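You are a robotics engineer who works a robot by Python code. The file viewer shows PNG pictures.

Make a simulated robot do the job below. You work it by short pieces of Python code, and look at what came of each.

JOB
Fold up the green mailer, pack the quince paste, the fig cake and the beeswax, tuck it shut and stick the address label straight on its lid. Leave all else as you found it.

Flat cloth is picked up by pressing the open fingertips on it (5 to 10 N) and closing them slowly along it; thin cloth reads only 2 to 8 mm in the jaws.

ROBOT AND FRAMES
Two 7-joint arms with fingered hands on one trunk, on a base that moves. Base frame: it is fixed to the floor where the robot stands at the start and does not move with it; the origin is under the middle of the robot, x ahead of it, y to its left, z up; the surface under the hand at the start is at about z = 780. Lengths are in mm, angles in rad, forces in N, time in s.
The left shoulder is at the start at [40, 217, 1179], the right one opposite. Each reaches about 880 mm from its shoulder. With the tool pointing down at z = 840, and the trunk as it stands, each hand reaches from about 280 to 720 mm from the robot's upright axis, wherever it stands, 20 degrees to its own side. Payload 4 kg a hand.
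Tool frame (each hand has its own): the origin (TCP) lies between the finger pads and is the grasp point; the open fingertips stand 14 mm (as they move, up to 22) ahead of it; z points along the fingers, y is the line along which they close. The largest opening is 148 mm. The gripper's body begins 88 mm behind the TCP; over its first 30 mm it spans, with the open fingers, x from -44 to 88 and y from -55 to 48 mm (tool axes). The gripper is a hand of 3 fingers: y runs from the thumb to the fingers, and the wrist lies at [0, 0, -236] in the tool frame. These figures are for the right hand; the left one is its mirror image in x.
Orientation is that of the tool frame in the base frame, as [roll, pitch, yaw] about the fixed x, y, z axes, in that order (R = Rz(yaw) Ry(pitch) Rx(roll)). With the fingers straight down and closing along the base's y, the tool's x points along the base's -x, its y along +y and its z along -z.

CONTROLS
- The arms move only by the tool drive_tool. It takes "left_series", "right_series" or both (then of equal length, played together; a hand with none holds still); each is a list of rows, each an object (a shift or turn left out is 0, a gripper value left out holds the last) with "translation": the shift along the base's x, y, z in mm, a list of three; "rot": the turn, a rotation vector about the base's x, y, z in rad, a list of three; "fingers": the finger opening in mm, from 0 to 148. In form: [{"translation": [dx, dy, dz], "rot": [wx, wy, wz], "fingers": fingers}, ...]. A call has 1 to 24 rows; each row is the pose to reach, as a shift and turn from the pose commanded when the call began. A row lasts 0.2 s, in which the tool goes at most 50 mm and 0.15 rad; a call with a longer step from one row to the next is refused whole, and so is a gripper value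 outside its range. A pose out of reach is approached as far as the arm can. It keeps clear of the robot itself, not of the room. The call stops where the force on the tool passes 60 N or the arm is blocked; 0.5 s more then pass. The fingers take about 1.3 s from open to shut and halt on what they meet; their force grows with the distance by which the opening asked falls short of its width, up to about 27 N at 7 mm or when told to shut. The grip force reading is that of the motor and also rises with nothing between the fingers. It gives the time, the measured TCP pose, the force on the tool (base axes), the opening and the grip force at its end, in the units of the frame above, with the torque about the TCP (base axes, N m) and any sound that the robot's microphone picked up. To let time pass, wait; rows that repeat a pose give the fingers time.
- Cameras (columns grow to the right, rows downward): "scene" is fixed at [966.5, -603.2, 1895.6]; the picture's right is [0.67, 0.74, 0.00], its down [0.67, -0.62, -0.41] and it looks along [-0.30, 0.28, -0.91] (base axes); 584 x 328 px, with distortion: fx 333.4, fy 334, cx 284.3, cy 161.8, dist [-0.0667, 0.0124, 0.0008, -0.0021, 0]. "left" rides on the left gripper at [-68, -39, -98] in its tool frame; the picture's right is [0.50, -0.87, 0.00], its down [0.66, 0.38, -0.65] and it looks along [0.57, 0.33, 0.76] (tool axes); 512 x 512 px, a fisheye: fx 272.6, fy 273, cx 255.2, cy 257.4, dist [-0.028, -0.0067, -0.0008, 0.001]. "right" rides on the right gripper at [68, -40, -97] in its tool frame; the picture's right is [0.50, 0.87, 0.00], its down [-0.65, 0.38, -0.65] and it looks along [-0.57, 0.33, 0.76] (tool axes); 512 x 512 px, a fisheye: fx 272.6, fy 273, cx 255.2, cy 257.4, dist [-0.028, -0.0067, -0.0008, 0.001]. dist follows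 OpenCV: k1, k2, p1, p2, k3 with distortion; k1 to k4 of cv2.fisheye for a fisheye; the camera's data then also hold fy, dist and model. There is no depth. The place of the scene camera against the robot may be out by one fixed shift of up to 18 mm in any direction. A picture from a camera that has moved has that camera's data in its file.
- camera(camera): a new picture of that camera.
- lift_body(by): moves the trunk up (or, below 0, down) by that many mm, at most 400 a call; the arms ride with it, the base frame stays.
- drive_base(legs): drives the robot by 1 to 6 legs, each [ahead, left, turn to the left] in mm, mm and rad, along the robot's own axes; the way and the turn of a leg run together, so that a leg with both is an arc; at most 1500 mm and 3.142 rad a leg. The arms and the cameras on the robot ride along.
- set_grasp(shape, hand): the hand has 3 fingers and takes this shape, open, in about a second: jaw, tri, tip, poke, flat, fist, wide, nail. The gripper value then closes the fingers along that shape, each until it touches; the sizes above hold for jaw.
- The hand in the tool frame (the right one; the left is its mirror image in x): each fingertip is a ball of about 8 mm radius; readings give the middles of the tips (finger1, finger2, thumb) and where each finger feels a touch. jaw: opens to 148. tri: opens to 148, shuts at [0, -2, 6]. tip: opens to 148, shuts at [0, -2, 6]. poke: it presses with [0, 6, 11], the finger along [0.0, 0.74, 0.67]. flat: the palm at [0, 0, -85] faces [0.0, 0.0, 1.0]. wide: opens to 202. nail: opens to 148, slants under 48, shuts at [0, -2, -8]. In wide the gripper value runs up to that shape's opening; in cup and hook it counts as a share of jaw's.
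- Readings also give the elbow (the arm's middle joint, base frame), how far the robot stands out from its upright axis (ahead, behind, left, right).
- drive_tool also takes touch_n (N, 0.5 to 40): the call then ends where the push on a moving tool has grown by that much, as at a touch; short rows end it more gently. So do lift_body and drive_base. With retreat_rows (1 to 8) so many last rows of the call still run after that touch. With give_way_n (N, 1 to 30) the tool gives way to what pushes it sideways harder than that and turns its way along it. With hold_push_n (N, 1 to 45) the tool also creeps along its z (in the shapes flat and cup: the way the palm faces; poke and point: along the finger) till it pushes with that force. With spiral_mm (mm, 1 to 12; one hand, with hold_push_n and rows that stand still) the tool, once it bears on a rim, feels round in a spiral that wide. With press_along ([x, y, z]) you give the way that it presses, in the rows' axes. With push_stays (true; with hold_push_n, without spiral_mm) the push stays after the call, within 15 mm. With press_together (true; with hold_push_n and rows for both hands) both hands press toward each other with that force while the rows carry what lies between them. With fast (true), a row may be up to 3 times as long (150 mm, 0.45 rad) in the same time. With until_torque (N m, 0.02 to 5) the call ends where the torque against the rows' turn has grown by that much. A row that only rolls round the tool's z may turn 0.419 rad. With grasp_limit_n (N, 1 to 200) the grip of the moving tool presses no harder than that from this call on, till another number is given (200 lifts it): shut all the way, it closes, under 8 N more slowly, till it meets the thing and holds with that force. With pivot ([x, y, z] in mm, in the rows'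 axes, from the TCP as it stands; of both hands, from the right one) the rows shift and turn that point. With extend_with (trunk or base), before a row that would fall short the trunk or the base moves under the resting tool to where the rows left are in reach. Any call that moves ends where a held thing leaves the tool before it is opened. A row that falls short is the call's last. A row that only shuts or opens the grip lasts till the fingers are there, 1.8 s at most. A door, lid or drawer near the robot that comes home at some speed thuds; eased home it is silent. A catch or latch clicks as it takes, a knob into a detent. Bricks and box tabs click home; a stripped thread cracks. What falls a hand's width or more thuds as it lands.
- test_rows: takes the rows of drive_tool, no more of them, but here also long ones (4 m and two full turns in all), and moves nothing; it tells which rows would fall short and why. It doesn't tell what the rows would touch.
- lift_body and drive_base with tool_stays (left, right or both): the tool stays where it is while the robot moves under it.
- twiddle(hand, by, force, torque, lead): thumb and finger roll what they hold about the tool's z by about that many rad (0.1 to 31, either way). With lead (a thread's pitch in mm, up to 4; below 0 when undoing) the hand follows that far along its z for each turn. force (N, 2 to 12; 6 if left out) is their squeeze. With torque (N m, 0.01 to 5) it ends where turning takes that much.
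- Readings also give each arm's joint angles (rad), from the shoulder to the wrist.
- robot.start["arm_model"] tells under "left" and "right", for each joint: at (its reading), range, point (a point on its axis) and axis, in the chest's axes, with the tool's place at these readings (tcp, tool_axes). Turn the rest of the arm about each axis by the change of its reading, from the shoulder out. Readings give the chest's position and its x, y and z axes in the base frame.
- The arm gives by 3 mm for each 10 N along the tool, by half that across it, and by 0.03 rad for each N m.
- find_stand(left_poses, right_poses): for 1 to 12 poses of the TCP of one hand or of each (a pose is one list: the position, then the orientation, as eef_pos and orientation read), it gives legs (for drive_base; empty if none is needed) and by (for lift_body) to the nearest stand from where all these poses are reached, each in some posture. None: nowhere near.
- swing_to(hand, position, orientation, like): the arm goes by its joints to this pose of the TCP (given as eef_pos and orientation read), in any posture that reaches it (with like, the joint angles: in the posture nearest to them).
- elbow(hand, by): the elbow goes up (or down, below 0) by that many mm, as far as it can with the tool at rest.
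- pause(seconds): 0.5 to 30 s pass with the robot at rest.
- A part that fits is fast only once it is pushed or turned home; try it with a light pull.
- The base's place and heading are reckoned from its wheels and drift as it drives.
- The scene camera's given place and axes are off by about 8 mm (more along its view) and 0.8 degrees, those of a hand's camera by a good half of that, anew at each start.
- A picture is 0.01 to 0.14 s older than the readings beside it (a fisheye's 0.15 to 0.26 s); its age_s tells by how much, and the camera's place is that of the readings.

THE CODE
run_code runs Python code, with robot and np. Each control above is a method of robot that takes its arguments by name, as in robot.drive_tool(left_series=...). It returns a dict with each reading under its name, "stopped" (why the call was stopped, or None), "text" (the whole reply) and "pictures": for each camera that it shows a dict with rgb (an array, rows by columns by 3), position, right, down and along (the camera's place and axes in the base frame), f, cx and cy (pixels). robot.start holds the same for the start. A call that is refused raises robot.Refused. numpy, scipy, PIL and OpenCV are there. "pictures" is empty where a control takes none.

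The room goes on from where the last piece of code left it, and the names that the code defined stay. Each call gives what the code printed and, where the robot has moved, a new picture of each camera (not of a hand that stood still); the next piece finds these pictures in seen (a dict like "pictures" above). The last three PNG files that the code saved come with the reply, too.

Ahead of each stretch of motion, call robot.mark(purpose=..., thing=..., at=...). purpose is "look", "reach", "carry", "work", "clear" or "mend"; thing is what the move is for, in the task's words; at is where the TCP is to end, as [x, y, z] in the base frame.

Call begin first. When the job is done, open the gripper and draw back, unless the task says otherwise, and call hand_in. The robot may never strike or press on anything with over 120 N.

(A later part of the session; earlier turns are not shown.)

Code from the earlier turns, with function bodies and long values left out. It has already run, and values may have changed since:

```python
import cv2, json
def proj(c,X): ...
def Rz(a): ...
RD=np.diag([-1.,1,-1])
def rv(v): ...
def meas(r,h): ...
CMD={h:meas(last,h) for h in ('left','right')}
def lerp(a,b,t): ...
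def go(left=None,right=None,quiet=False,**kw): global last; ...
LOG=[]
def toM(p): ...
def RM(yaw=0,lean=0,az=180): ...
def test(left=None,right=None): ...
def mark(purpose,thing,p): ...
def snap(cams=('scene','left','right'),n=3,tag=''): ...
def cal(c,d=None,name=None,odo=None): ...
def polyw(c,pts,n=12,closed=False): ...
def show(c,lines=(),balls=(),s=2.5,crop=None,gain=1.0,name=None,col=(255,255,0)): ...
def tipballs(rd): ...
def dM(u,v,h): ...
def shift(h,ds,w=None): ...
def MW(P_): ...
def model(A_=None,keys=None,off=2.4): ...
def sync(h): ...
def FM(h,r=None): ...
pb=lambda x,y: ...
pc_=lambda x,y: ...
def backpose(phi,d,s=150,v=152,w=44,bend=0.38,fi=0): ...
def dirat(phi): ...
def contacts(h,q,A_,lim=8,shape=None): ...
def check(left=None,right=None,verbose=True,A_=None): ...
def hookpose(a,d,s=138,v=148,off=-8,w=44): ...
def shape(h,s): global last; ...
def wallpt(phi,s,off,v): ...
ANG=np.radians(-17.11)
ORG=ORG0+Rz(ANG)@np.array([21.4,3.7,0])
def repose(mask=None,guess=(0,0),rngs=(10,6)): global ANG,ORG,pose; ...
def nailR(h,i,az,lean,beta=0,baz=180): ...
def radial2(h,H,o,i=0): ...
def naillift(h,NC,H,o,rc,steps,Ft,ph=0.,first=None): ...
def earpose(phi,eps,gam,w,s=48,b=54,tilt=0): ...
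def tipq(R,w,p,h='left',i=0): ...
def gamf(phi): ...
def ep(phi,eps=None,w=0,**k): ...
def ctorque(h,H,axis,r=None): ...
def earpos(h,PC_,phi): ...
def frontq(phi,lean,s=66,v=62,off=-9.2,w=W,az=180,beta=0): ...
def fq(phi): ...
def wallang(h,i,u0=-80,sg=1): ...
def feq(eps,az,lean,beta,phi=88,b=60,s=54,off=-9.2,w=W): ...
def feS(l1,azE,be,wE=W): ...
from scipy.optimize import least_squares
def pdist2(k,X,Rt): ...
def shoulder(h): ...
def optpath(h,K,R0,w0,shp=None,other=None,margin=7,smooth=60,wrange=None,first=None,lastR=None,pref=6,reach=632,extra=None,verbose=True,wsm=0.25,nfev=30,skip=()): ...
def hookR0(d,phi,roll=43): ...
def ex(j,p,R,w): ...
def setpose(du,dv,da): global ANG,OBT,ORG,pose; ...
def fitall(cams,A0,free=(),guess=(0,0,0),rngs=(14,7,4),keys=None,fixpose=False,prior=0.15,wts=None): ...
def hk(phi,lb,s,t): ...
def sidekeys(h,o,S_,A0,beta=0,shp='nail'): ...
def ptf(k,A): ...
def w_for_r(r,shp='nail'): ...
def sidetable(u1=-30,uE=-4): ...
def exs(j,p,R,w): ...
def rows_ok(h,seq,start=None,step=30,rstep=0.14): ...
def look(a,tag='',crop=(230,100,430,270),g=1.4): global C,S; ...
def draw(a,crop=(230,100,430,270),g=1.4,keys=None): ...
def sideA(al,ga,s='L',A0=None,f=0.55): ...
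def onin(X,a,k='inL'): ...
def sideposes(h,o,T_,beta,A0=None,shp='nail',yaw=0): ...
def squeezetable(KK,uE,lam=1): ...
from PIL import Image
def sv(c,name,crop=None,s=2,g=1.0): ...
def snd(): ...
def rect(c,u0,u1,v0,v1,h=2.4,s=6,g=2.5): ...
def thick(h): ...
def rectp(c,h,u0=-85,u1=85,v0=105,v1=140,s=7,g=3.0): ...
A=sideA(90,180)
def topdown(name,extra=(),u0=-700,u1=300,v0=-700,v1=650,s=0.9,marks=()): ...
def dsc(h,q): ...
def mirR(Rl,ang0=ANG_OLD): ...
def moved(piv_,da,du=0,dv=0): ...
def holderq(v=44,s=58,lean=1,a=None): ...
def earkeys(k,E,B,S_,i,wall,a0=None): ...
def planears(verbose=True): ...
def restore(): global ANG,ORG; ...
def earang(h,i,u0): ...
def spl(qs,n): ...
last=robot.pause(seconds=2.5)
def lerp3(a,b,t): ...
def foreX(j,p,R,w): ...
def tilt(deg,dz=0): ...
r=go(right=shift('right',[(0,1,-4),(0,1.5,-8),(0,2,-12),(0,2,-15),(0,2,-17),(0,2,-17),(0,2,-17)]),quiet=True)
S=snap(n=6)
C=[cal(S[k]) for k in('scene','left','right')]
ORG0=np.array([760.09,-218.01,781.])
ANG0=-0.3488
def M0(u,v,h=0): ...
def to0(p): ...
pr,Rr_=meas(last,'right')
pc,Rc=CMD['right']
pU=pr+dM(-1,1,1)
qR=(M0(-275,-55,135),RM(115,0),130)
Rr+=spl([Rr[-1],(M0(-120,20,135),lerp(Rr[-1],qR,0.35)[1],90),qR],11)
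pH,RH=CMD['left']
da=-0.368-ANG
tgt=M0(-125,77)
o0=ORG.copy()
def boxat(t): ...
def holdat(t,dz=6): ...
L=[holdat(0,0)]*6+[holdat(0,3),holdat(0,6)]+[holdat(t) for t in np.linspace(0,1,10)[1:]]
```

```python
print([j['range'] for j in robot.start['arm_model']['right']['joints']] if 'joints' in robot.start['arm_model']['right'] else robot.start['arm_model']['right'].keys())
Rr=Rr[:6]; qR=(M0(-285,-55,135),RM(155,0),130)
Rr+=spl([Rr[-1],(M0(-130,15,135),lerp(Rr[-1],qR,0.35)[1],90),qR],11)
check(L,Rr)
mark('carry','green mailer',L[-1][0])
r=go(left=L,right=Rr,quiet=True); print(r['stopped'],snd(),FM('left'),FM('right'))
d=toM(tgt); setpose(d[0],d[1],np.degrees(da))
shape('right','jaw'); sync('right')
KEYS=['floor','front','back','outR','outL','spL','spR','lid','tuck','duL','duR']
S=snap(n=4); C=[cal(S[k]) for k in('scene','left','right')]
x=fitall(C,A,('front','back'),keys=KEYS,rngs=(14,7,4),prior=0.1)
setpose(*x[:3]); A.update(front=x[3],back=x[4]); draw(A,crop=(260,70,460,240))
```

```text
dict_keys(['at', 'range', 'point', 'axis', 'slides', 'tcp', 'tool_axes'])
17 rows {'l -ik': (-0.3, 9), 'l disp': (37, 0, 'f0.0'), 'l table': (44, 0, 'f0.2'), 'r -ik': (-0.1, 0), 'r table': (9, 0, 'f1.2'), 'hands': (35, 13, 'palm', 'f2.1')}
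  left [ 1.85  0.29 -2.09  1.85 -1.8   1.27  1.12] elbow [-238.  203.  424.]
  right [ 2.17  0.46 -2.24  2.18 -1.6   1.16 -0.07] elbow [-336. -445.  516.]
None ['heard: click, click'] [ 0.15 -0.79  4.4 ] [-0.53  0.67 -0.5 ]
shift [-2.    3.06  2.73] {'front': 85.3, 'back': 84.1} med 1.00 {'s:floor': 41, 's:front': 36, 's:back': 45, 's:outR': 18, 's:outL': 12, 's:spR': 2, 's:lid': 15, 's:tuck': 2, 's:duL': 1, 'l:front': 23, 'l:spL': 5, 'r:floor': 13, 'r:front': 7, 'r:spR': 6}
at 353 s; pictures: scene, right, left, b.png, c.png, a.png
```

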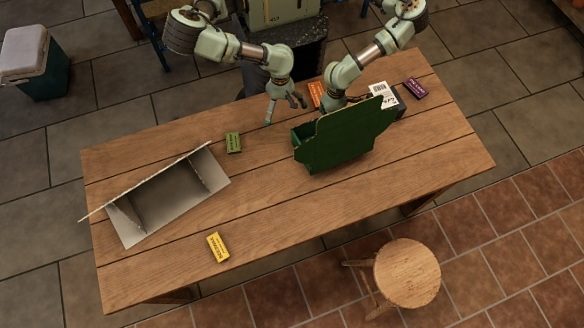

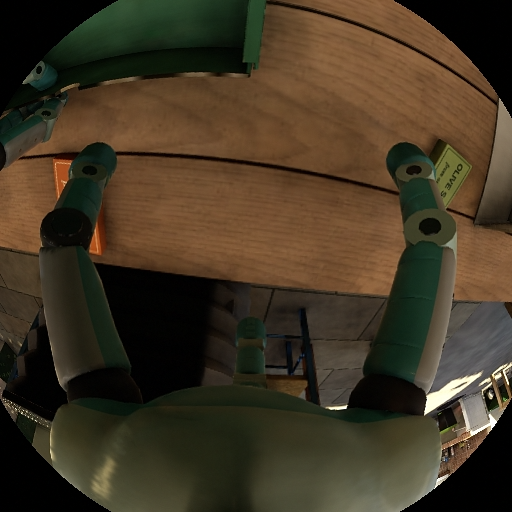

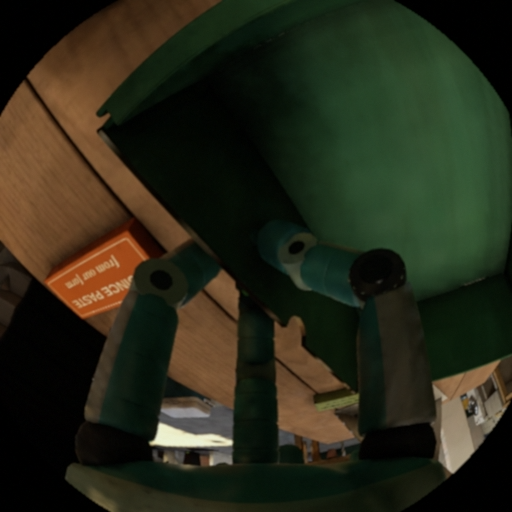

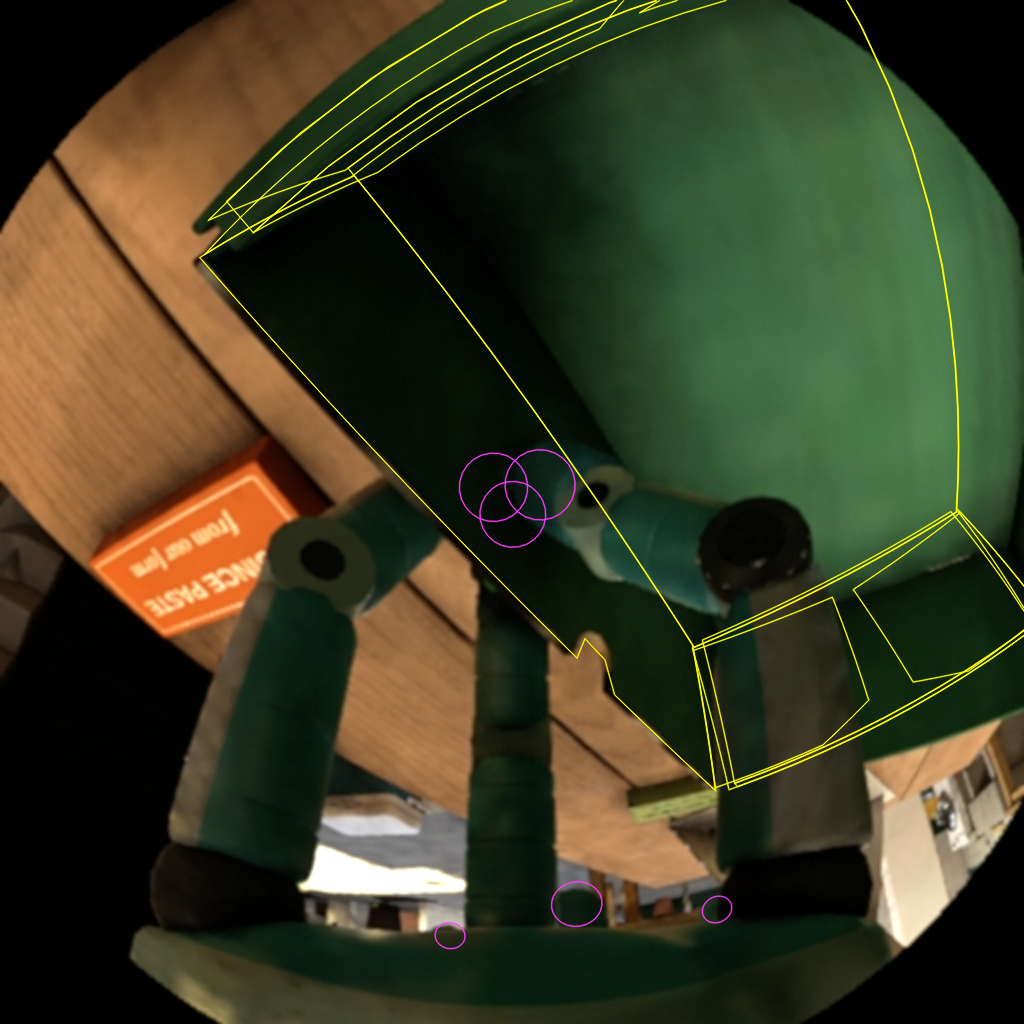

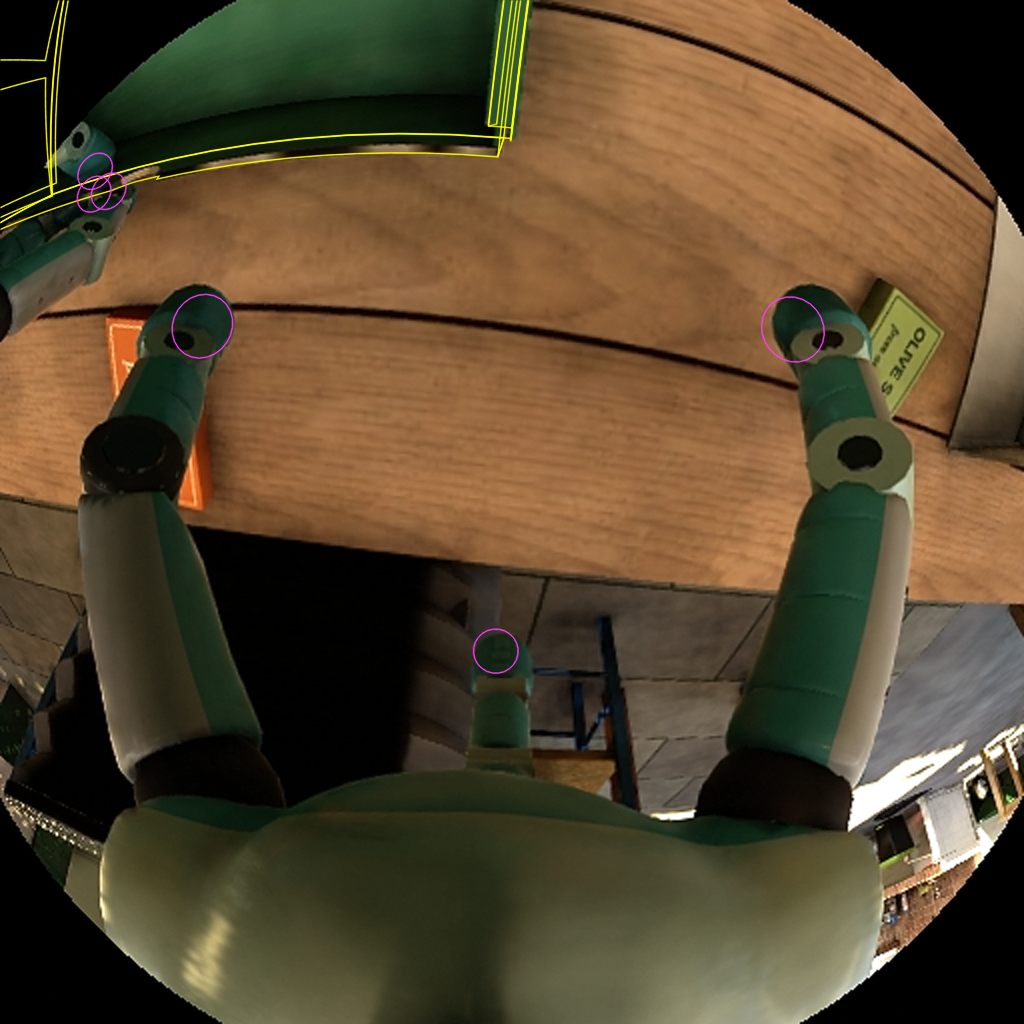

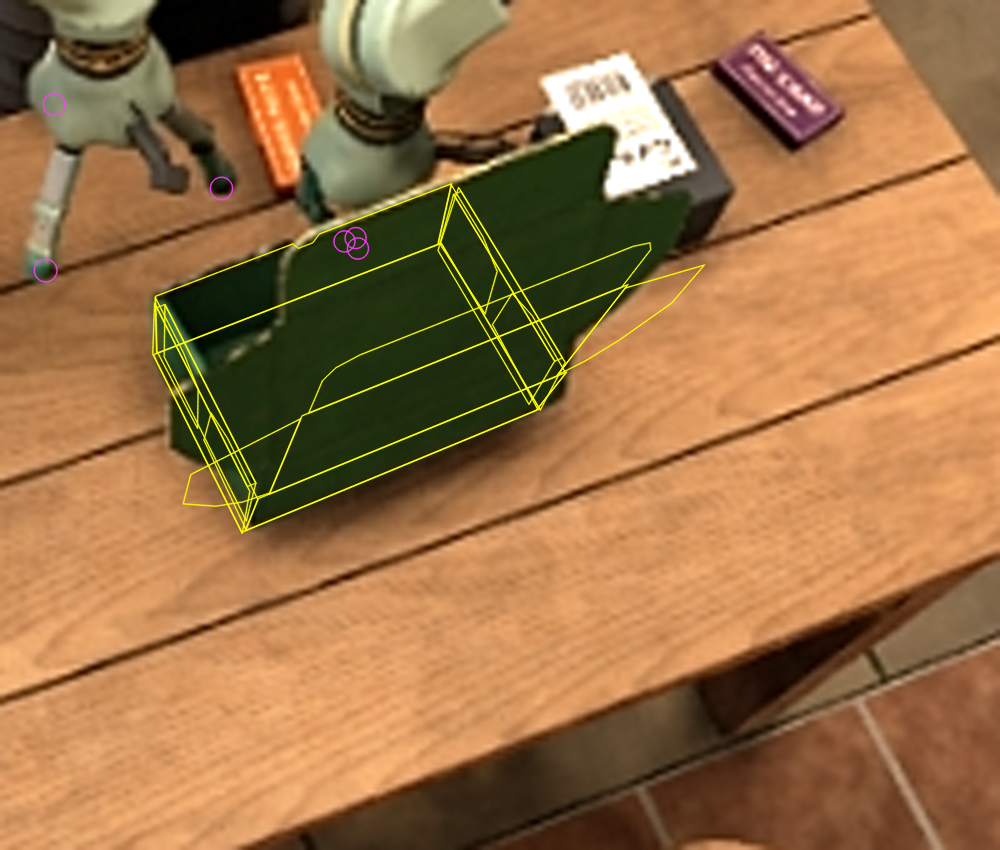

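```python
A.update(front=87.5,back=86.5)
best=[]
for f0,du in((10,8),(14,12),(18,16)):
    x=fitall(C,dict(A,floor=f0),('floor','back'),keys=KEYS,rngs=(14,8,4),prior=0.05,guess=(du,0,0)); best.append(x)
x=best[1]; setpose(*x[:3]); AT=dict(A,floor=x[3],back=x[4]); draw(AT,crop=(260,70,460,240)); print(thick('left'),toM(last['left_eef_pos']),toM(CMD['left'][0]),last['left_fingertips'],last['left_ft_torque'])
```

```text
shift [14.63  0.53  0.46] {'floor': 12.8, 'back': 84.9} med 1.12 {'s:floor': 47, 's:front': 36, 's:back': 46, 's:outR': 23, 's:outL': 11, 's:spR': 2, 's:lid': 2, 's:tuck': 23, 's:duL': 21, 's:duR': 14, 'l:front': 23, 'l:outR': 11, 'l:outL': 5, 'l:spL': 6, 'l:spR': 11, 'r:floor': 7, 'r:front': 17, 'r:spR': 6}
shift [14.55  0.52  0.48] {'floor': 12.7, 'back': 85.1} med 1.12 {'s:floor': 47, 's:front': 36, 's:back': 46, 's:outR': 23, 's:outL': 11, 's:spR': 2, 's:lid': 2, 's:tuck': 23, 's:duL': 16, 's:duR': 15, 'l:front': 22, 'l:outR': 11, 'l:outL': 5, 'l:spL': 6, 'l:spR': 11, 'r:floor': 7, 'r:front': 17, 'r:spR': 6}
shift [14.87  0.48  0.38] {'floor': 12.8, 'back': 88.3} med 0.99 {'s:floor': 48, 's:front': 35, 's:back': 45, 's:outR': 23, 's:outL': 11, 's:spR': 2, 's:duR': 5, 'l:front': 22, 'l:outR': 11, 'l:outL': 5, 'l:spL': 6, 'l:spR': 11, 'r:floor': 7, 'r:front': 16, 'r:spR': 6}
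[[-102.9, 64.0, 72.8], None, [-93.5, 41.2, 51.4]] [-99.75  42.06  56.8 ] [-99.25  42.41  64.3 ] [[-3.6, 1.4, 5.9], [5.7, 1.6, 5.6], [-0.4, -9.1, 3.5]] [-0.05, -0.08, 0.04]
at 353 s; pictures: b.png, c.png, a.png
```

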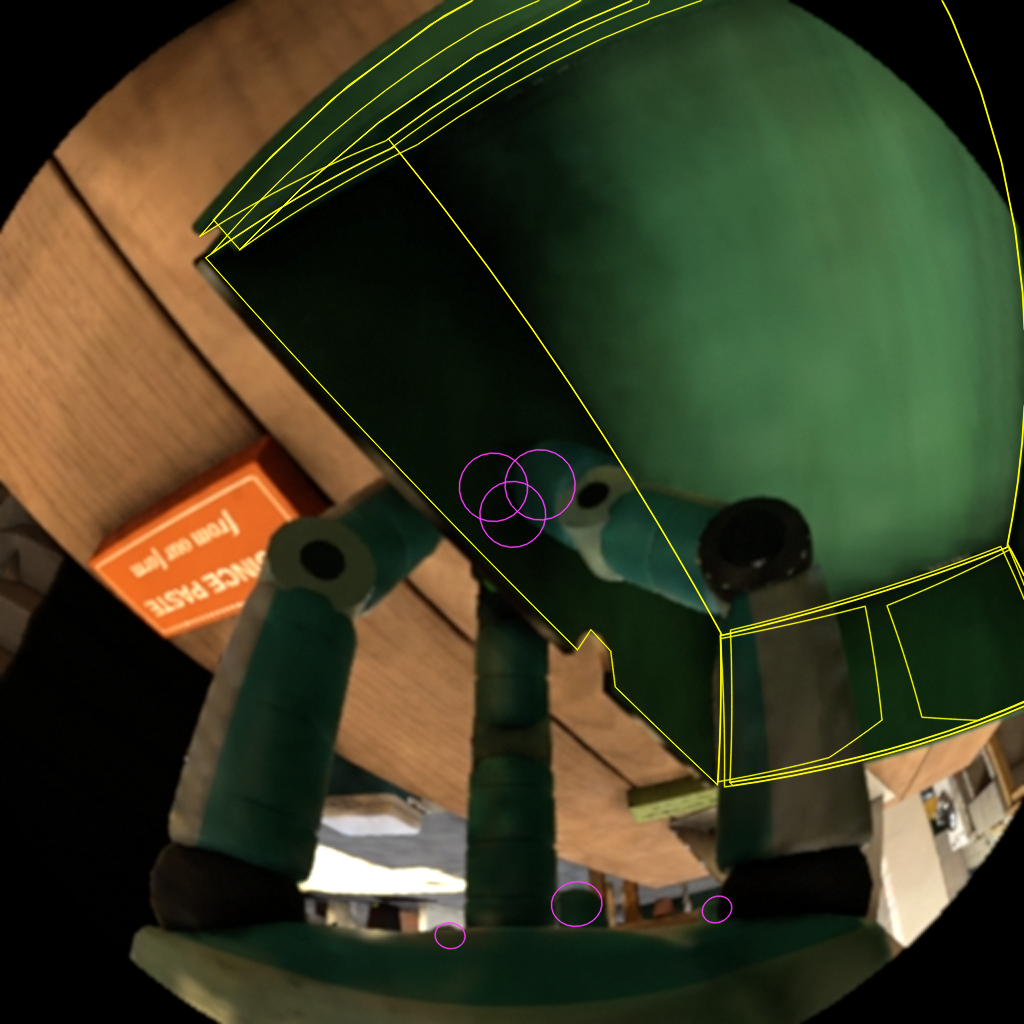

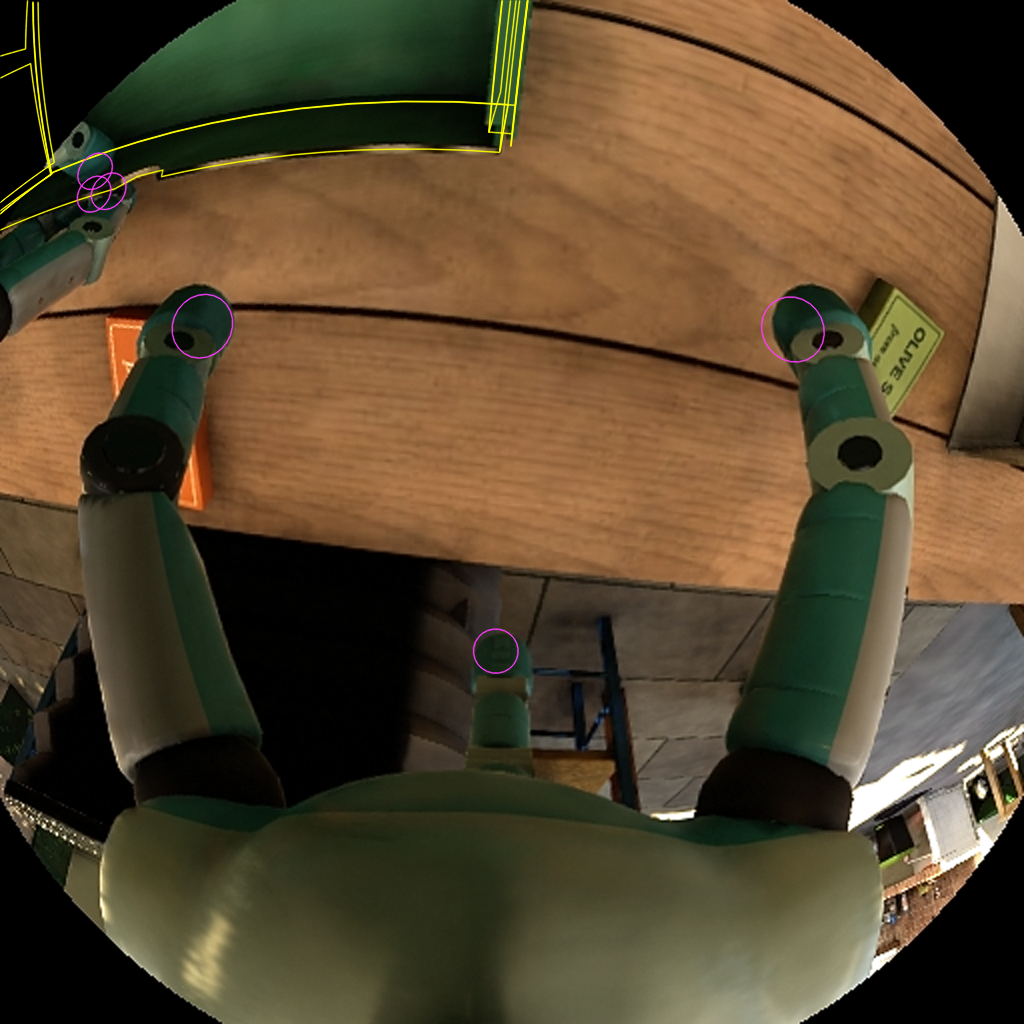

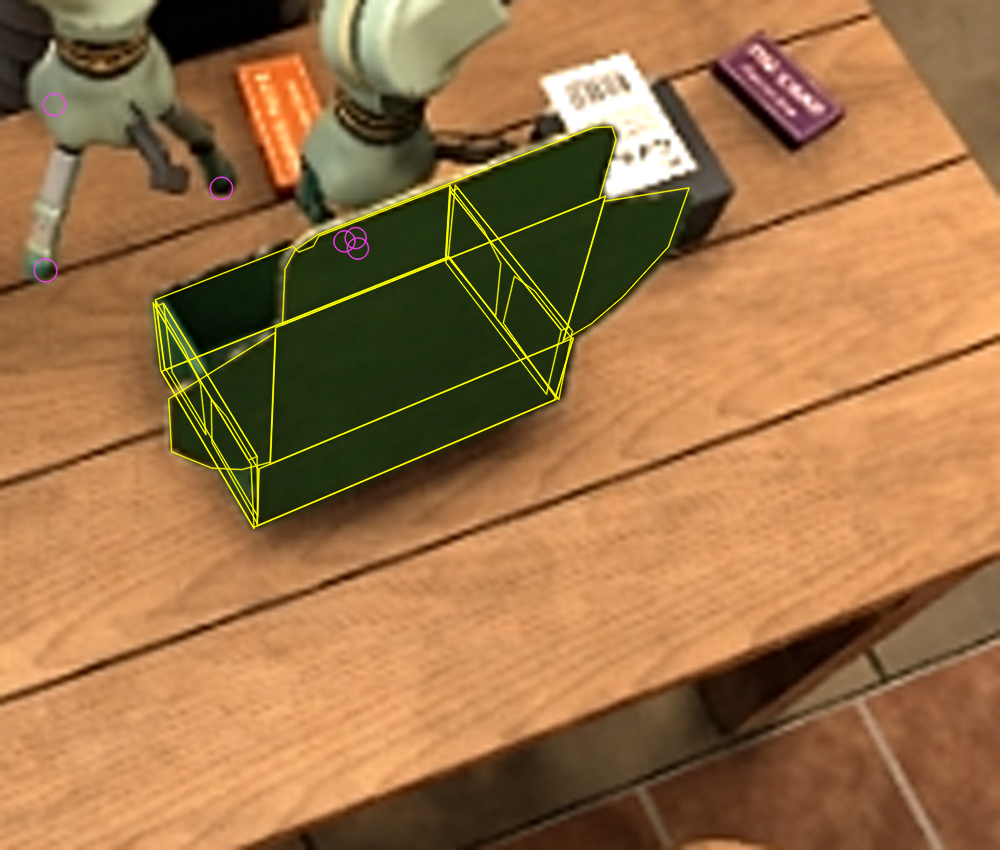

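```python
p0,R0=CMD['left']
mark('mend','green mailer',p0+dM(13,0,2))
r=go(left=shift('left',[(3,0,0.5),(7,0,1),(11,0,1.5),(13.5,0,2),(14,0,2)]),quiet=True); print(r['stopped'],snd(),FM('left'))
S=snap(n=4); C=[cal(S[k]) for k in('scene','left','right')]
x=fitall(C,dict(A,floor=0.5),('floor','back'),keys=KEYS,rngs=(14,8,4),prior=0.05); setpose(*x[:3])
from scipy.spatial import ConvexHull
def cmask(c,kind):
    im=cv2.GaussianBlur(c['rgb'],(0,0),0.6); hsv=cv2.cvtColor(im,cv2.COLOR_RGB2HSV).astype(float); f=im.astype(float)+1
    R_,G_,B_=f[...,0],f[...,1],f[...,2]
    if kind=='q': return (G_/R_<0.50)&(B_/R_<0.3)&(R_>25)
    if kind=='f': return (G_/R_<0.58)&(B_/G_>1.0)&(R_>12)
    if kind=='w': return (B_/R_<0.36)&(G_/R_>0.62)&(G_/R_<0.95)&(R_>40)
def boxpts(b):
    x,y,a,L,W,H=b; return np.array([[x,y,781.]+Rz(a)@np.array([i*L/2,j*W/2,k*H]) for k in(0,1) for i,j in((1,1),(1,-1),(-1,-1),(-1,1))])
def boxlines(b): P=boxpts(b); return [P[[0,1,2,3,0]],P[[4,5,6,7,4]]]+[P[[i,i+4]] for i in range(4)]
def sil(c,b):
    P=np.vstack([polyw(c,L,4) for L in boxlines(b)]); return ConvexHull(P)
def fitbox(views,kind,b0,rngs=(12,6,3)):
    b=np.array(b0,float); CT=[]
    for c in views:
        m=cmask(c,kind); hull=sil(c,b); roi=np.zeros(m.shape,np.uint8); cv2.fillConvexPoly(roi,hull.points[hull.vertices].astype(np.int32),1)
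        sc=c['f']/np.linalg.norm(np.r_[b[:2],790]-c['position']); roi=cv2.dilate(roi,np.ones((int(30*sc)|1,)*2,np.uint8))
        m=(m&(roi>0)).astype(np.uint8); pts=np.argwhere(m)[:,::-1].astype(np.float32)
        cs,_=cv2.findContours(m,cv2.RETR_EXTERNAL,cv2.CHAIN_APPROX_NONE); cs=[k[:,0] for k in cs if len(k)>15]
        CT.append((c,np.vstack(cs).astype(float),sc))
    def dist(c,P,b): E=sil(c,b).equations; return (P@E[:,:2].T+E[:,2]).max(1)+0.5
    for rng in rngs:
        sel=[(c,P[np.abs(dist(c,P,b))/sc<max(rng,1.3/sc)],sc) for c,P,sc in CT]
        b=least_squares(lambda y:np.concatenate([dist(c,P,y)/sc*min(1,sc**0.5) for c,P,sc in sel]+[(y[3:]-np.array(b0[3:]))*0.15]),b,loss='soft_l1',x_scale=[1,1,0.02,1,1,1]).x
    print(kind,b[:2].round(1),'yaw %.1f'%np.degrees(b[2]),b[3:].round(1),[len(P) for _,P,_ in sel]); return b
def showbox(views,b,name,s=None):
    ims=[]
    for c in views:
        P=sil(c,b).points; m=P.mean(0); R_=int(max(np.ptp(P,axis=0))*0.7)+6; x0,y0=np.maximum(m.astype(int)-R_,0)
        im=show(c,boxlines(b),s=1.0*330/(2*R_),crop=(x0,y0,x0+2*R_,y0+2*R_),gain=1.3); o=np.zeros((332,332,3),np.uint8); o[:im.shape[0],:im.shape[1]]=im[:332,:332]; ims.append(o)
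    Image.fromarray(np.hstack(ims)).save(name)
def vis(pt,cam,dmax=520):
    o=[]
    for i,L in enumerate(LOG):
        if cam in L and L['read']['time_s']>200:
            c=cal(L[cam]); uv=proj(c,np.array([pt]))[0]
            if np.linalg.norm(uv-[255,257])<235 and uv[1]<385 and np.linalg.norm(pt-c['position'])<dmax: o.append(i)
    return o
for kind,pt in(('q',np.array([467,25,795.])),('f',np.array([722,358,790.]))):
    for cam in('left','right'):
        o=[]
        for i in vis(pt,cam):
            c=cal(LOG[i][cam]); uv=proj(c,np.array([pt]))[0].astype(int); o.append((i,int(cmask(c,kind)[max(uv[1]-60,0):uv[1]+60,max(uv[0]-60,0):uv[0]+60].sum())))
        print(kind,cam,[t for t in o if t[1]>300])
```

```text
None [] [-1.07  0.39  2.5 ]
shift [0.57 1.86 0.08] {'floor': 1.0, 'back': 84.7} med 0.91 {'s:floor': 51, 's:front': 31, 's:back': 43, 's:outR': 28, 's:outL': 22, 's:spL': 12, 's:spR': 1, 's:lid': 8, 's:tuck': 14, 's:duL': 20, 's:duR': 13, 'l:front': 19, 'l:outR': 12, 'l:spL': 5, 'l:spR': 12, 'r:floor': 5, 'r:spR': 1}
q left [(62, 464), (63, 913), (83, 1026), (84, 1024), (85, 699), (86, 616), (87, 641), (88, 635), (89, 654), (90, 655), (91, 670), (92, 659), (93, 560), (94, 674), (95, 670), (96, 660), (97, 687), (98, 693), (99, 670), (100, 683), (101, 685), (102, 704), (103, 3597), (104, 3267)]
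q right [(59, 687), (60, 607), (61, 623), (62, 663), (63, 585), (64, 626), (65, 580), (66, 600), (67, 600), (68, 618), (69, 601), (70, 594), (71, 600), (72, 588), (73, 562), (74, 565), (75, 564), (76, 571), (77, 596), (78, 600), (79, 592), (80, 599), (81, 627), (95, 803), (96, 352), (97, 732), (98, 876), (103, 654), (104, 586)]
f left []
f right []
at 354 s; pictures: scene, left
```

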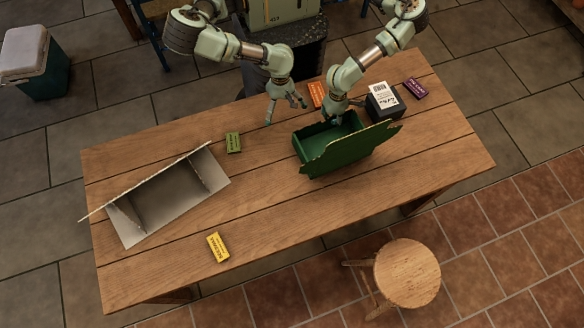

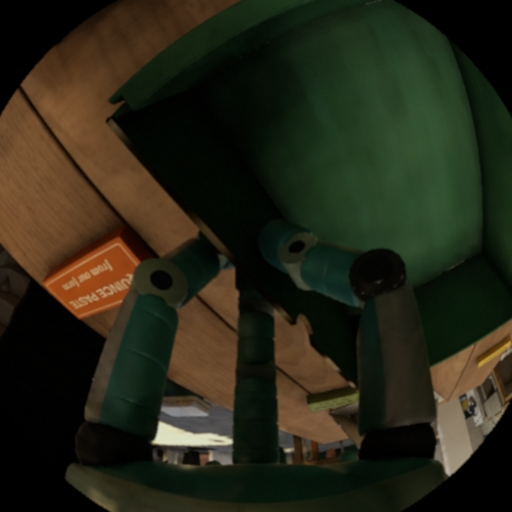

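```python
A['back']=85.0
scs=[cal(LOG[i]['scene']) for i in (84,85,86,87,88)]
sc0=dict(scs[0]); sc0['rgb']=np.median([c['rgb'] for c in scs],axis=0).astype(np.uint8)
vq=[sc0,cal(LOG[104]['left']),cal(LOG[104]['right']),cal(LOG[98]['right']),cal(LOG[84]['left'])]
bq=fitbox(vq,'q',[467,25,-0.49,115,55,25]); showbox(vq,bq,'bq.png')
sc1=dict(C[0]); bf=fitbox([sc1],'f',[722,358,-0.12,100,60,18],rngs=(12,8)); 
bw=fitbox([sc1,cal(LOG[95]['left']),cal(LOG[104]['left'])],'w',[678,-640,-0.2,95,42,20],rngs=(14,8))
showbox([sc1],bf,'bf.png'); showbox([sc1,cal(LOG[95]['left']),cal(LOG[104]['left'])],bw,'bw.png')
print(robot.start['arm_model']['right']['range'],robot.start['arm_model']['left']['range'])
```

```text
q [468.5  26.9] yaw -27.0 [129.2  45.   14.7] [69, 225, 107, 138, 85]
f [718.8 370.7] yaw -7.3 [84.6 53.7  1.5] [67]
Traceback (most recent call last):
  File "code194", line 8, in <module>
    bw=fitbox([sc1,cal(LOG[95]['left']),cal(LOG[104]['left'])],'w',[678,-640,-0.2,95,42,20],rngs=(14,8))
  File "code193", line 26, in fitbox
    CT.append((c,np.vstack(cs).astype(float),sc))
                 ~~~~~~~~~^^^^
ValueError: need at least one array to concatenate
at 354 s; pictures: bq.png
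```

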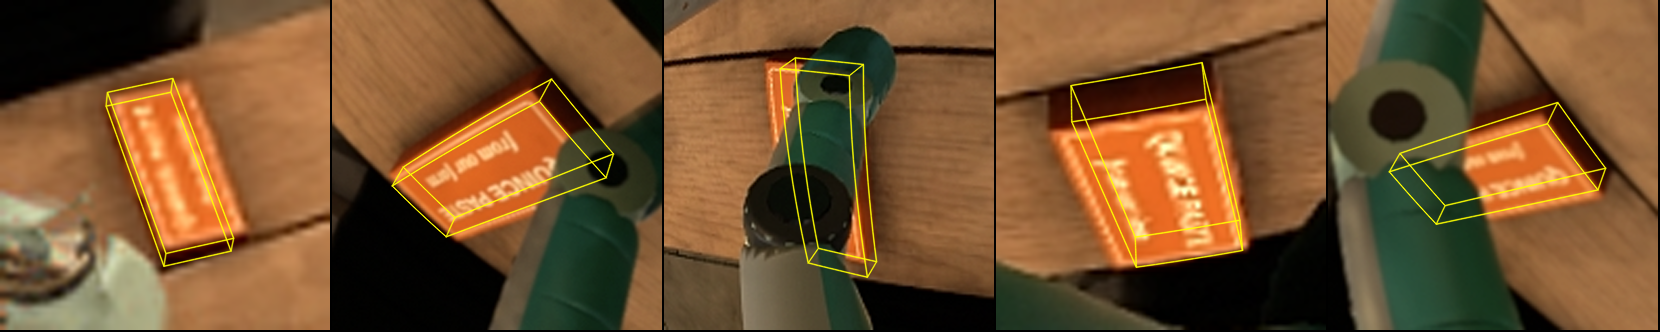

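```python
def fitbox(views,kind,b0,rngs=(16,8,4),pri=0.15):
    b=np.array(b0,float); CT=[]
    for c in views:
        m=cmask(c,kind); hull=sil(c,b); roi=np.zeros(m.shape,np.uint8); cv2.fillConvexPoly(roi,hull.points[hull.vertices].astype(np.int32),1)
        sc=c['f']/np.linalg.norm(np.r_[b[:2],790]-c['position']); roi=cv2.dilate(roi,np.ones((int(24*sc)|1,)*2,np.uint8))
        m=(m&(roi>0)).astype(np.uint8)
        cs,_=cv2.findContours(m,cv2.RETR_EXTERNAL,cv2.CHAIN_APPROX_NONE); cs=[k[:,0] for k in cs if len(k)>12]
        if not cs: continue
        P=np.vstack(cs).astype(float); E=ConvexHull(P).equations; P=P[(P@E[:,:2].T+E[:,2]).max(1)>-1.1]
        CT.append((c,P,sc))
    def dist(c,P,b): E=sil(c,b).equations; return (P@E[:,:2].T+E[:,2]).max(1)+0.6
    for rng in rngs:
        sel=[(c,P[np.abs(dist(c,P,b))/sc<max(rng,1.5/sc)],sc) for c,P,sc in CT]
        b=least_squares(lambda y:np.concatenate([dist(c,P,y)/sc*min(1,sc**0.5) for c,P,sc in sel]+[(y[3:]-np.array(b0[3:]))*pri]),b,loss='soft_l1',x_scale=[1,1,0.02,1,1,1]).x
    print(kind,b[:2].round(1),'yaw %.1f'%np.degrees(b[2]),b[3:].round(1),[len(P) for _,P,_ in sel]); return b
bq=fitbox(vq,'q',[467,25,-0.47,120,58,25]); showbox(vq,bq,'bq2.png')
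bf=fitbox([sc1],'f',[722,362,-0.12,100,60,18],rngs=(14,8),pri=0.6)
bw=fitbox([sc1],'w',[678,-640,-0.2,95,42,20],rngs=(14,8),pri=0.6)
showbox([sc1],bf,'bf.png'); showbox([sc1,cal(LOG[104]['left'])],bw,'bw.png')
print(robot.start['arm_model']['right']['range'],robot.start['arm_model']['left']['range'])
```

```text
q [469.4  30.2] yaw -26.8 [137.6  53.9  12.5] [64, 174, 98, 101, 71]
f [716.6 371.9] yaw -7.1 [97.  56.3 -0. ] [57]
w [ 687.7 -646.7] yaw -11.6 [98.7 51.8 20.7] [91]
[[-1.15192, 2.96706], [-0.40143, 2.56563], [-2.56563, 2.56563], [0.03491, 2.51327], [-2.86234, 2.86234], [-2.86234, 2.86234], [-3.00197, 3.00197]] [[-1.15192, 2.96706], [-0.40143, 2.56563], [-2.56563, 2.56563], [0.03491, 2.51327], [-2.86234, 2.86234], [-2.86234, 2.86234], [-3.00197, 3.00197]]
at 354 s; pictures: bq2.png, bf.png, bw.png
```

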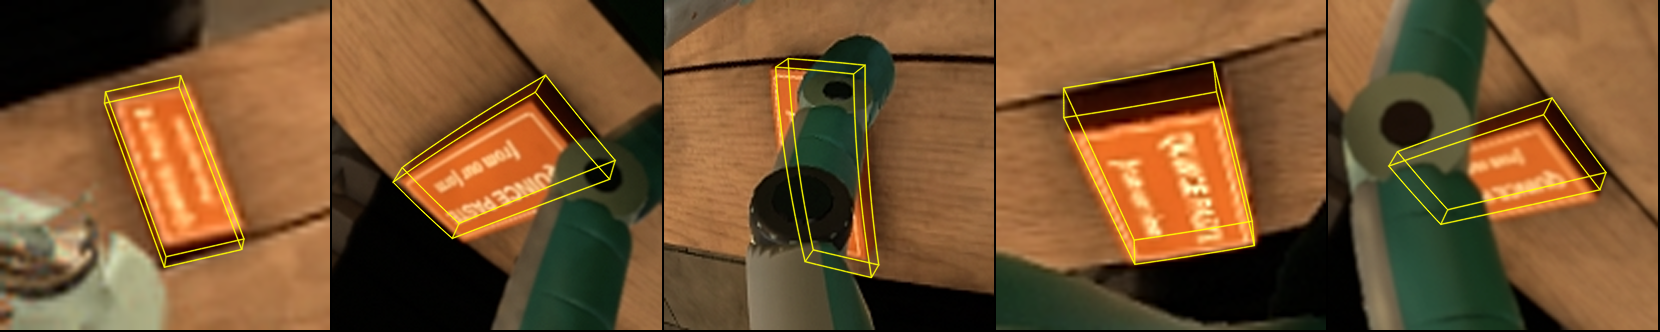

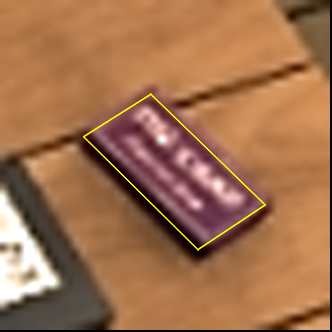

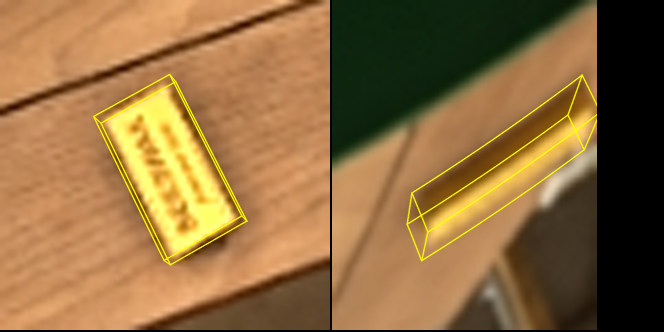

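```python
def zoom(c,x0,y0,n,s,g=1.4):
    im=np.clip(c['rgb'][y0:y0+n,x0:x0+n].astype(float)*g,0,255).astype(np.uint8); return cv2.resize(im,None,fx=s,fy=s,interpolation=cv2.INTER_CUBIC)
Z={}
def zset(items,name):
    ims=[]; x=0
    for k,(c,pt,n) in enumerate(items):
        uv=proj(c,np.array([pt],float))[0]; x0,y0=np.maximum((uv-n/2).astype(int),0); s=480/n; ims.append(zoom(c,x0,y0,n,s)); Z[name,k]=(c,x0,y0,s,x); x+=480
    Image.fromarray(np.hstack([cv2.copyMakeBorder(i,0,480-i.shape[0],0,480-i.shape[1],0) for i in ims])).save(name+'.png')
def zuv(name,x,y):
    c,x0,y0,s,xo=Z[name,int(x//480)]; return c,np.array([(x-xo+0.5)/s-0.5+x0,(y+0.5)/s-0.5+y0])
zset([(vq[1],(469,28,800),120),(vq[3],(469,28,800),60),(sc0,(469,28,800),40)],'zq')
zset([(sc1,(720,365,795),40),(sc1,(686,-645,795),48),(cal(LOG[104]['left']),(686,-645,795),60)],'zf')
```

```text
at 354 s; pictures: zq.png, zf.png
```

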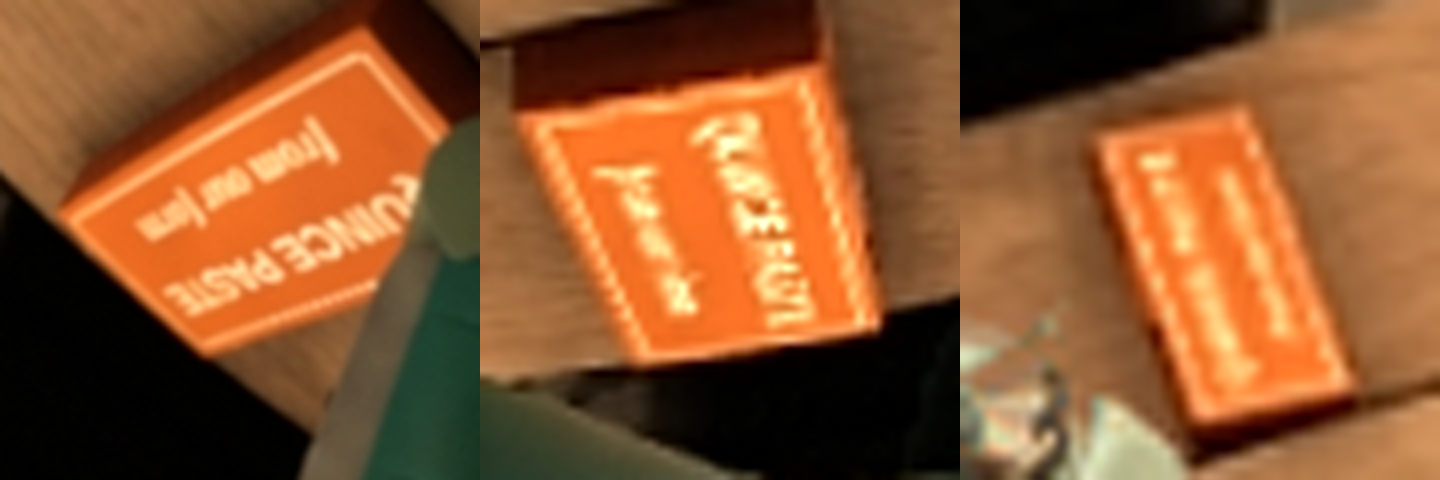

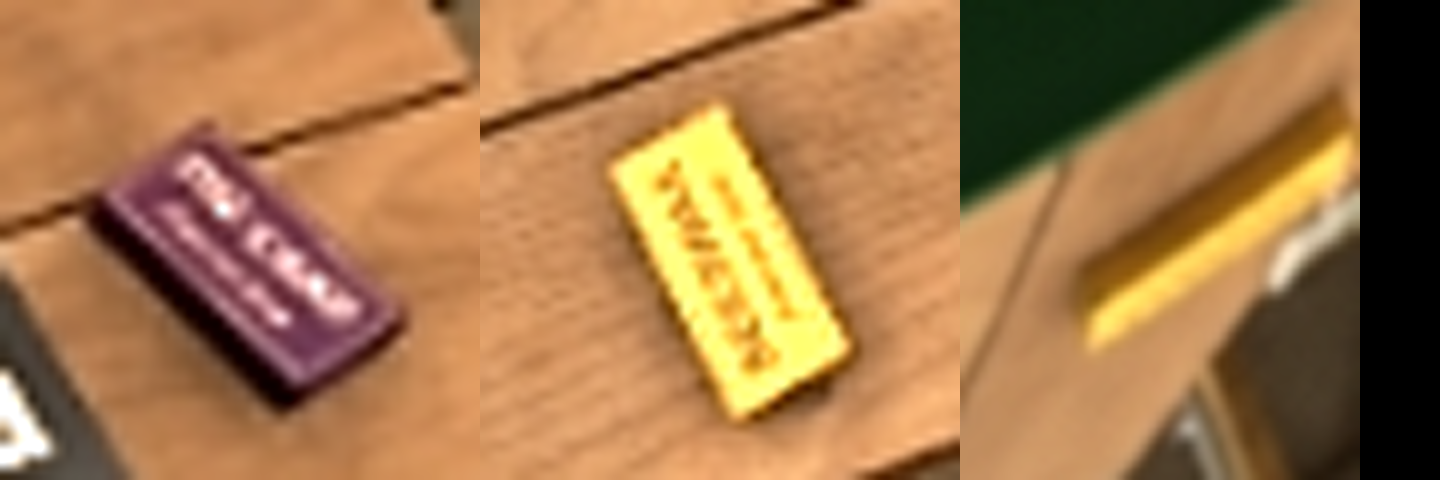

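```python
def fitc(obs,b0,pri=0.05):
    O=[(zuv(n,x,y),i) for n,x,y,i in obs]; b0=np.array(b0,float)
    def res(b):
        P=boxpts(b); return np.concatenate([(proj(c,P[i:i+1])[0]-uv) for (c,uv),i in O]+[(b[3:]-b0[3:])*pri])
    s=least_squares(res,b0,x_scale=[1,1,0.02,1,1,1]); print(s.x[:2].round(1),'yaw %.1f'%np.degrees(s.x[2]),s.x[3:].round(1),'rms %.2f'%np.sqrt((s.fun**2).mean())); return s.x
bq=fitc([('zq',366,27,4),('zq',57,213,7),('zq',207,360,6),('zq',88,163,3),('zq',515,112,4),('zq',826,62,5),('zq',882,329,6),('zq',638,367,7),('zq',512,36,0),('zq',1097,133,6),('zq',1248,102,7),('zq',1356,390,4),('zq',1197,425,5)],[467,25,-0.47,120,58,25])
bf=fitc([('zf',100,188,6),('zf',208,118,7),('zf',408,312,4),('zf',298,393,5),('zf',285,412,1),('zf',88,215,2)],[722,362,-0.12,100,60,18])
bw=fitc([('zf',607,162,6),('zf',720,98,7),('zf',855,348,4),('zf',735,424,5),('zf',1080,283,0),('zf',1088,318,4),('zf',1093,352,5),('zf',1335,92,3),('zf',1352,122,7)],[686,-645,-0.2,95,45,20])
for b in(bq,bf,bw): print(to0(np.r_[b[:2],781]).round(),toM(np.r_[b[:2],781]).round(),np.degrees(b[2]-ANG).round(1))
print(to0(ORG),np.degrees(ANG),shoulder('left'),shoulder('right'))
```

```text
[475.5  25.3] yaw -27.2 [120.8  56.   18.1] rms 0.53
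[719.9 365.9] yaw -7.2 [100.8  55.   14.2] rms 0.18
[ 684.3 -645.6] yaw -9.8 [-38.3  51.4  14.5] rms 10.51
[-351.  131.    0.] [-237.   58.    0.] -9.4
[-237.  535.    0.] [-108.  457.    0.] 10.6
[  75. -428.    0.] [ 167. -517.    0.] 8.0
[-111.91   82.91    0.  ] -17.78734046515713 [-499.3   230.28  339.35] [-525.53 -202.    339.18]
at 354 s; pictures: none, as the robot has not moved
```

```python
bw=fitc([('zf',607,162,6),('zf',720,98,7),('zf',855,348,4),('zf',735,424,5),('zf',1080,283,3),('zf',1088,318,7),('zf',1093,352,6),('zf',1335,92,0),('zf',1352,122,4)],[686,-645,-0.2,95,45,20])
def barq(b,flip,dz=0,w=104,htip=9.5,z0=781.):
    """jaw pose over bar b; flip=0 thumb on its right side, 1 on its left"""
    R=Rz(b[2]+np.pi*flip)@RD; r_=(b[4]+16)/1.5
    return (np.r_[b[:2],z0+htip+6+dz]+R[:,1]*0.25*r_,R,w)
sync('left'); p0,R0=CMD['left']
qf=barq(bf,0,70,110); qq=barq(bq,1,70,110)
L=[(p0+dM(0,0,1),R0,25),(p0+dM(0,0,5),R0,46),(p0+dM(0,0,28),R0,52),(p0+dM(-2,4,62),R0,60)]
L+=spl([L[-1],(MW(np.array([-98,150,150.])),lerp(L[-1],qf,0.3)[1],80),(MW(np.array([-106,370,140.])),lerp(L[-1],qf,0.85)[1],105),qf],13)
cur=(CMD['right'][0],CMD['right'][1],148)
Rr=[cur]*7+spl([cur,(qq[0]+dM(14,-50,32),lerp(cur,qq,0.7)[1],120),qq],10)
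check(L,Rr); test(L,Rr)
```

```text
[ 689.4 -647.3] yaw -9.8 [95.8 42.6 15.2] rms 0.64
17 rows {'l -ik': (-0.2, 16), 'l disp': (42, 14, 'f2.2'), 'l table': (46, 0, 'f1.2'), 'r -ik': (-0.1, 0), 'r table': (72, 16, 'f0.2'), 'hands': (41, 2, 'f1.0', 'f2.2')}
  left [ 2.27  1.23 -2.55  1.78 -1.84  1.46 -1.34] elbow [-359.  562.  408.]
  right [ 2.01 -0.05 -2.06  2.1  -1.68  1.09  0.22] elbow [-189. -177.  483.]
every row is in reach
left fingertips at the last pose, as now bent (base frame): [[728.0, 379.0, 859.0], [719.0, 380.0, 859.0], [722.0, 368.0, 861.0]]
right fingertips at the last pose, as now bent (base frame): [[512.0, -55.0, 861.0], [386.0, 10.0, 861.0], [506.0, 87.0, 861.0]]
at 354 s; pictures: scene
```

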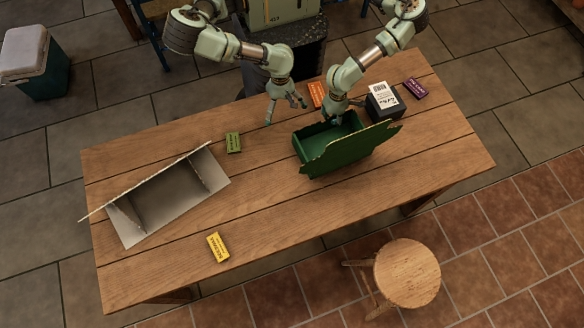

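```python
mark('reach','quince paste (right hand) and fig cake (left hand)',barq(bq,1)[0])
r=go(left=L,right=Rr,quiet=True); print(r['stopped'],snd()); sync('left'); sync('right')
S=snap(n=4); C=[cal(S[k]) for k in('scene','left','right')]
show(C[1],boxlines(bf),tipballs(last),s=2,name='b2.png',gain=1.4); show(C[2],boxlines(bq)+model(A,None,1.2),tipballs(last),s=2,name='c2.png',gain=1.2)
x=fitall(C,A,('front','back'),keys=KEYS,rngs=(10,6,4),prior=0.05); setpose(*x[:3]); A.update(front=x[3],back=x[4])
show(C[0],model(A,None,1.2),tipballs(last),s=5,crop=(260,70,460,240),name='a2.png',gain=1.4)
```

```text
None []
shift [-3.47  3.17 -0.07] {'front': 85.7, 'back': 82.7} med 1.13 {'s:floor': 47, 's:front': 44, 's:back': 3, 's:outR': 26, 's:outL': 22, 's:spL': 10, 's:spR': 1, 's:lid': 14, 's:duR': 1, 'r:floor': 21, 'r:front': 20, 'r:outR': 4}
at 359 s; pictures: scene, right, left, b2.png, c2.png, a2.png
```

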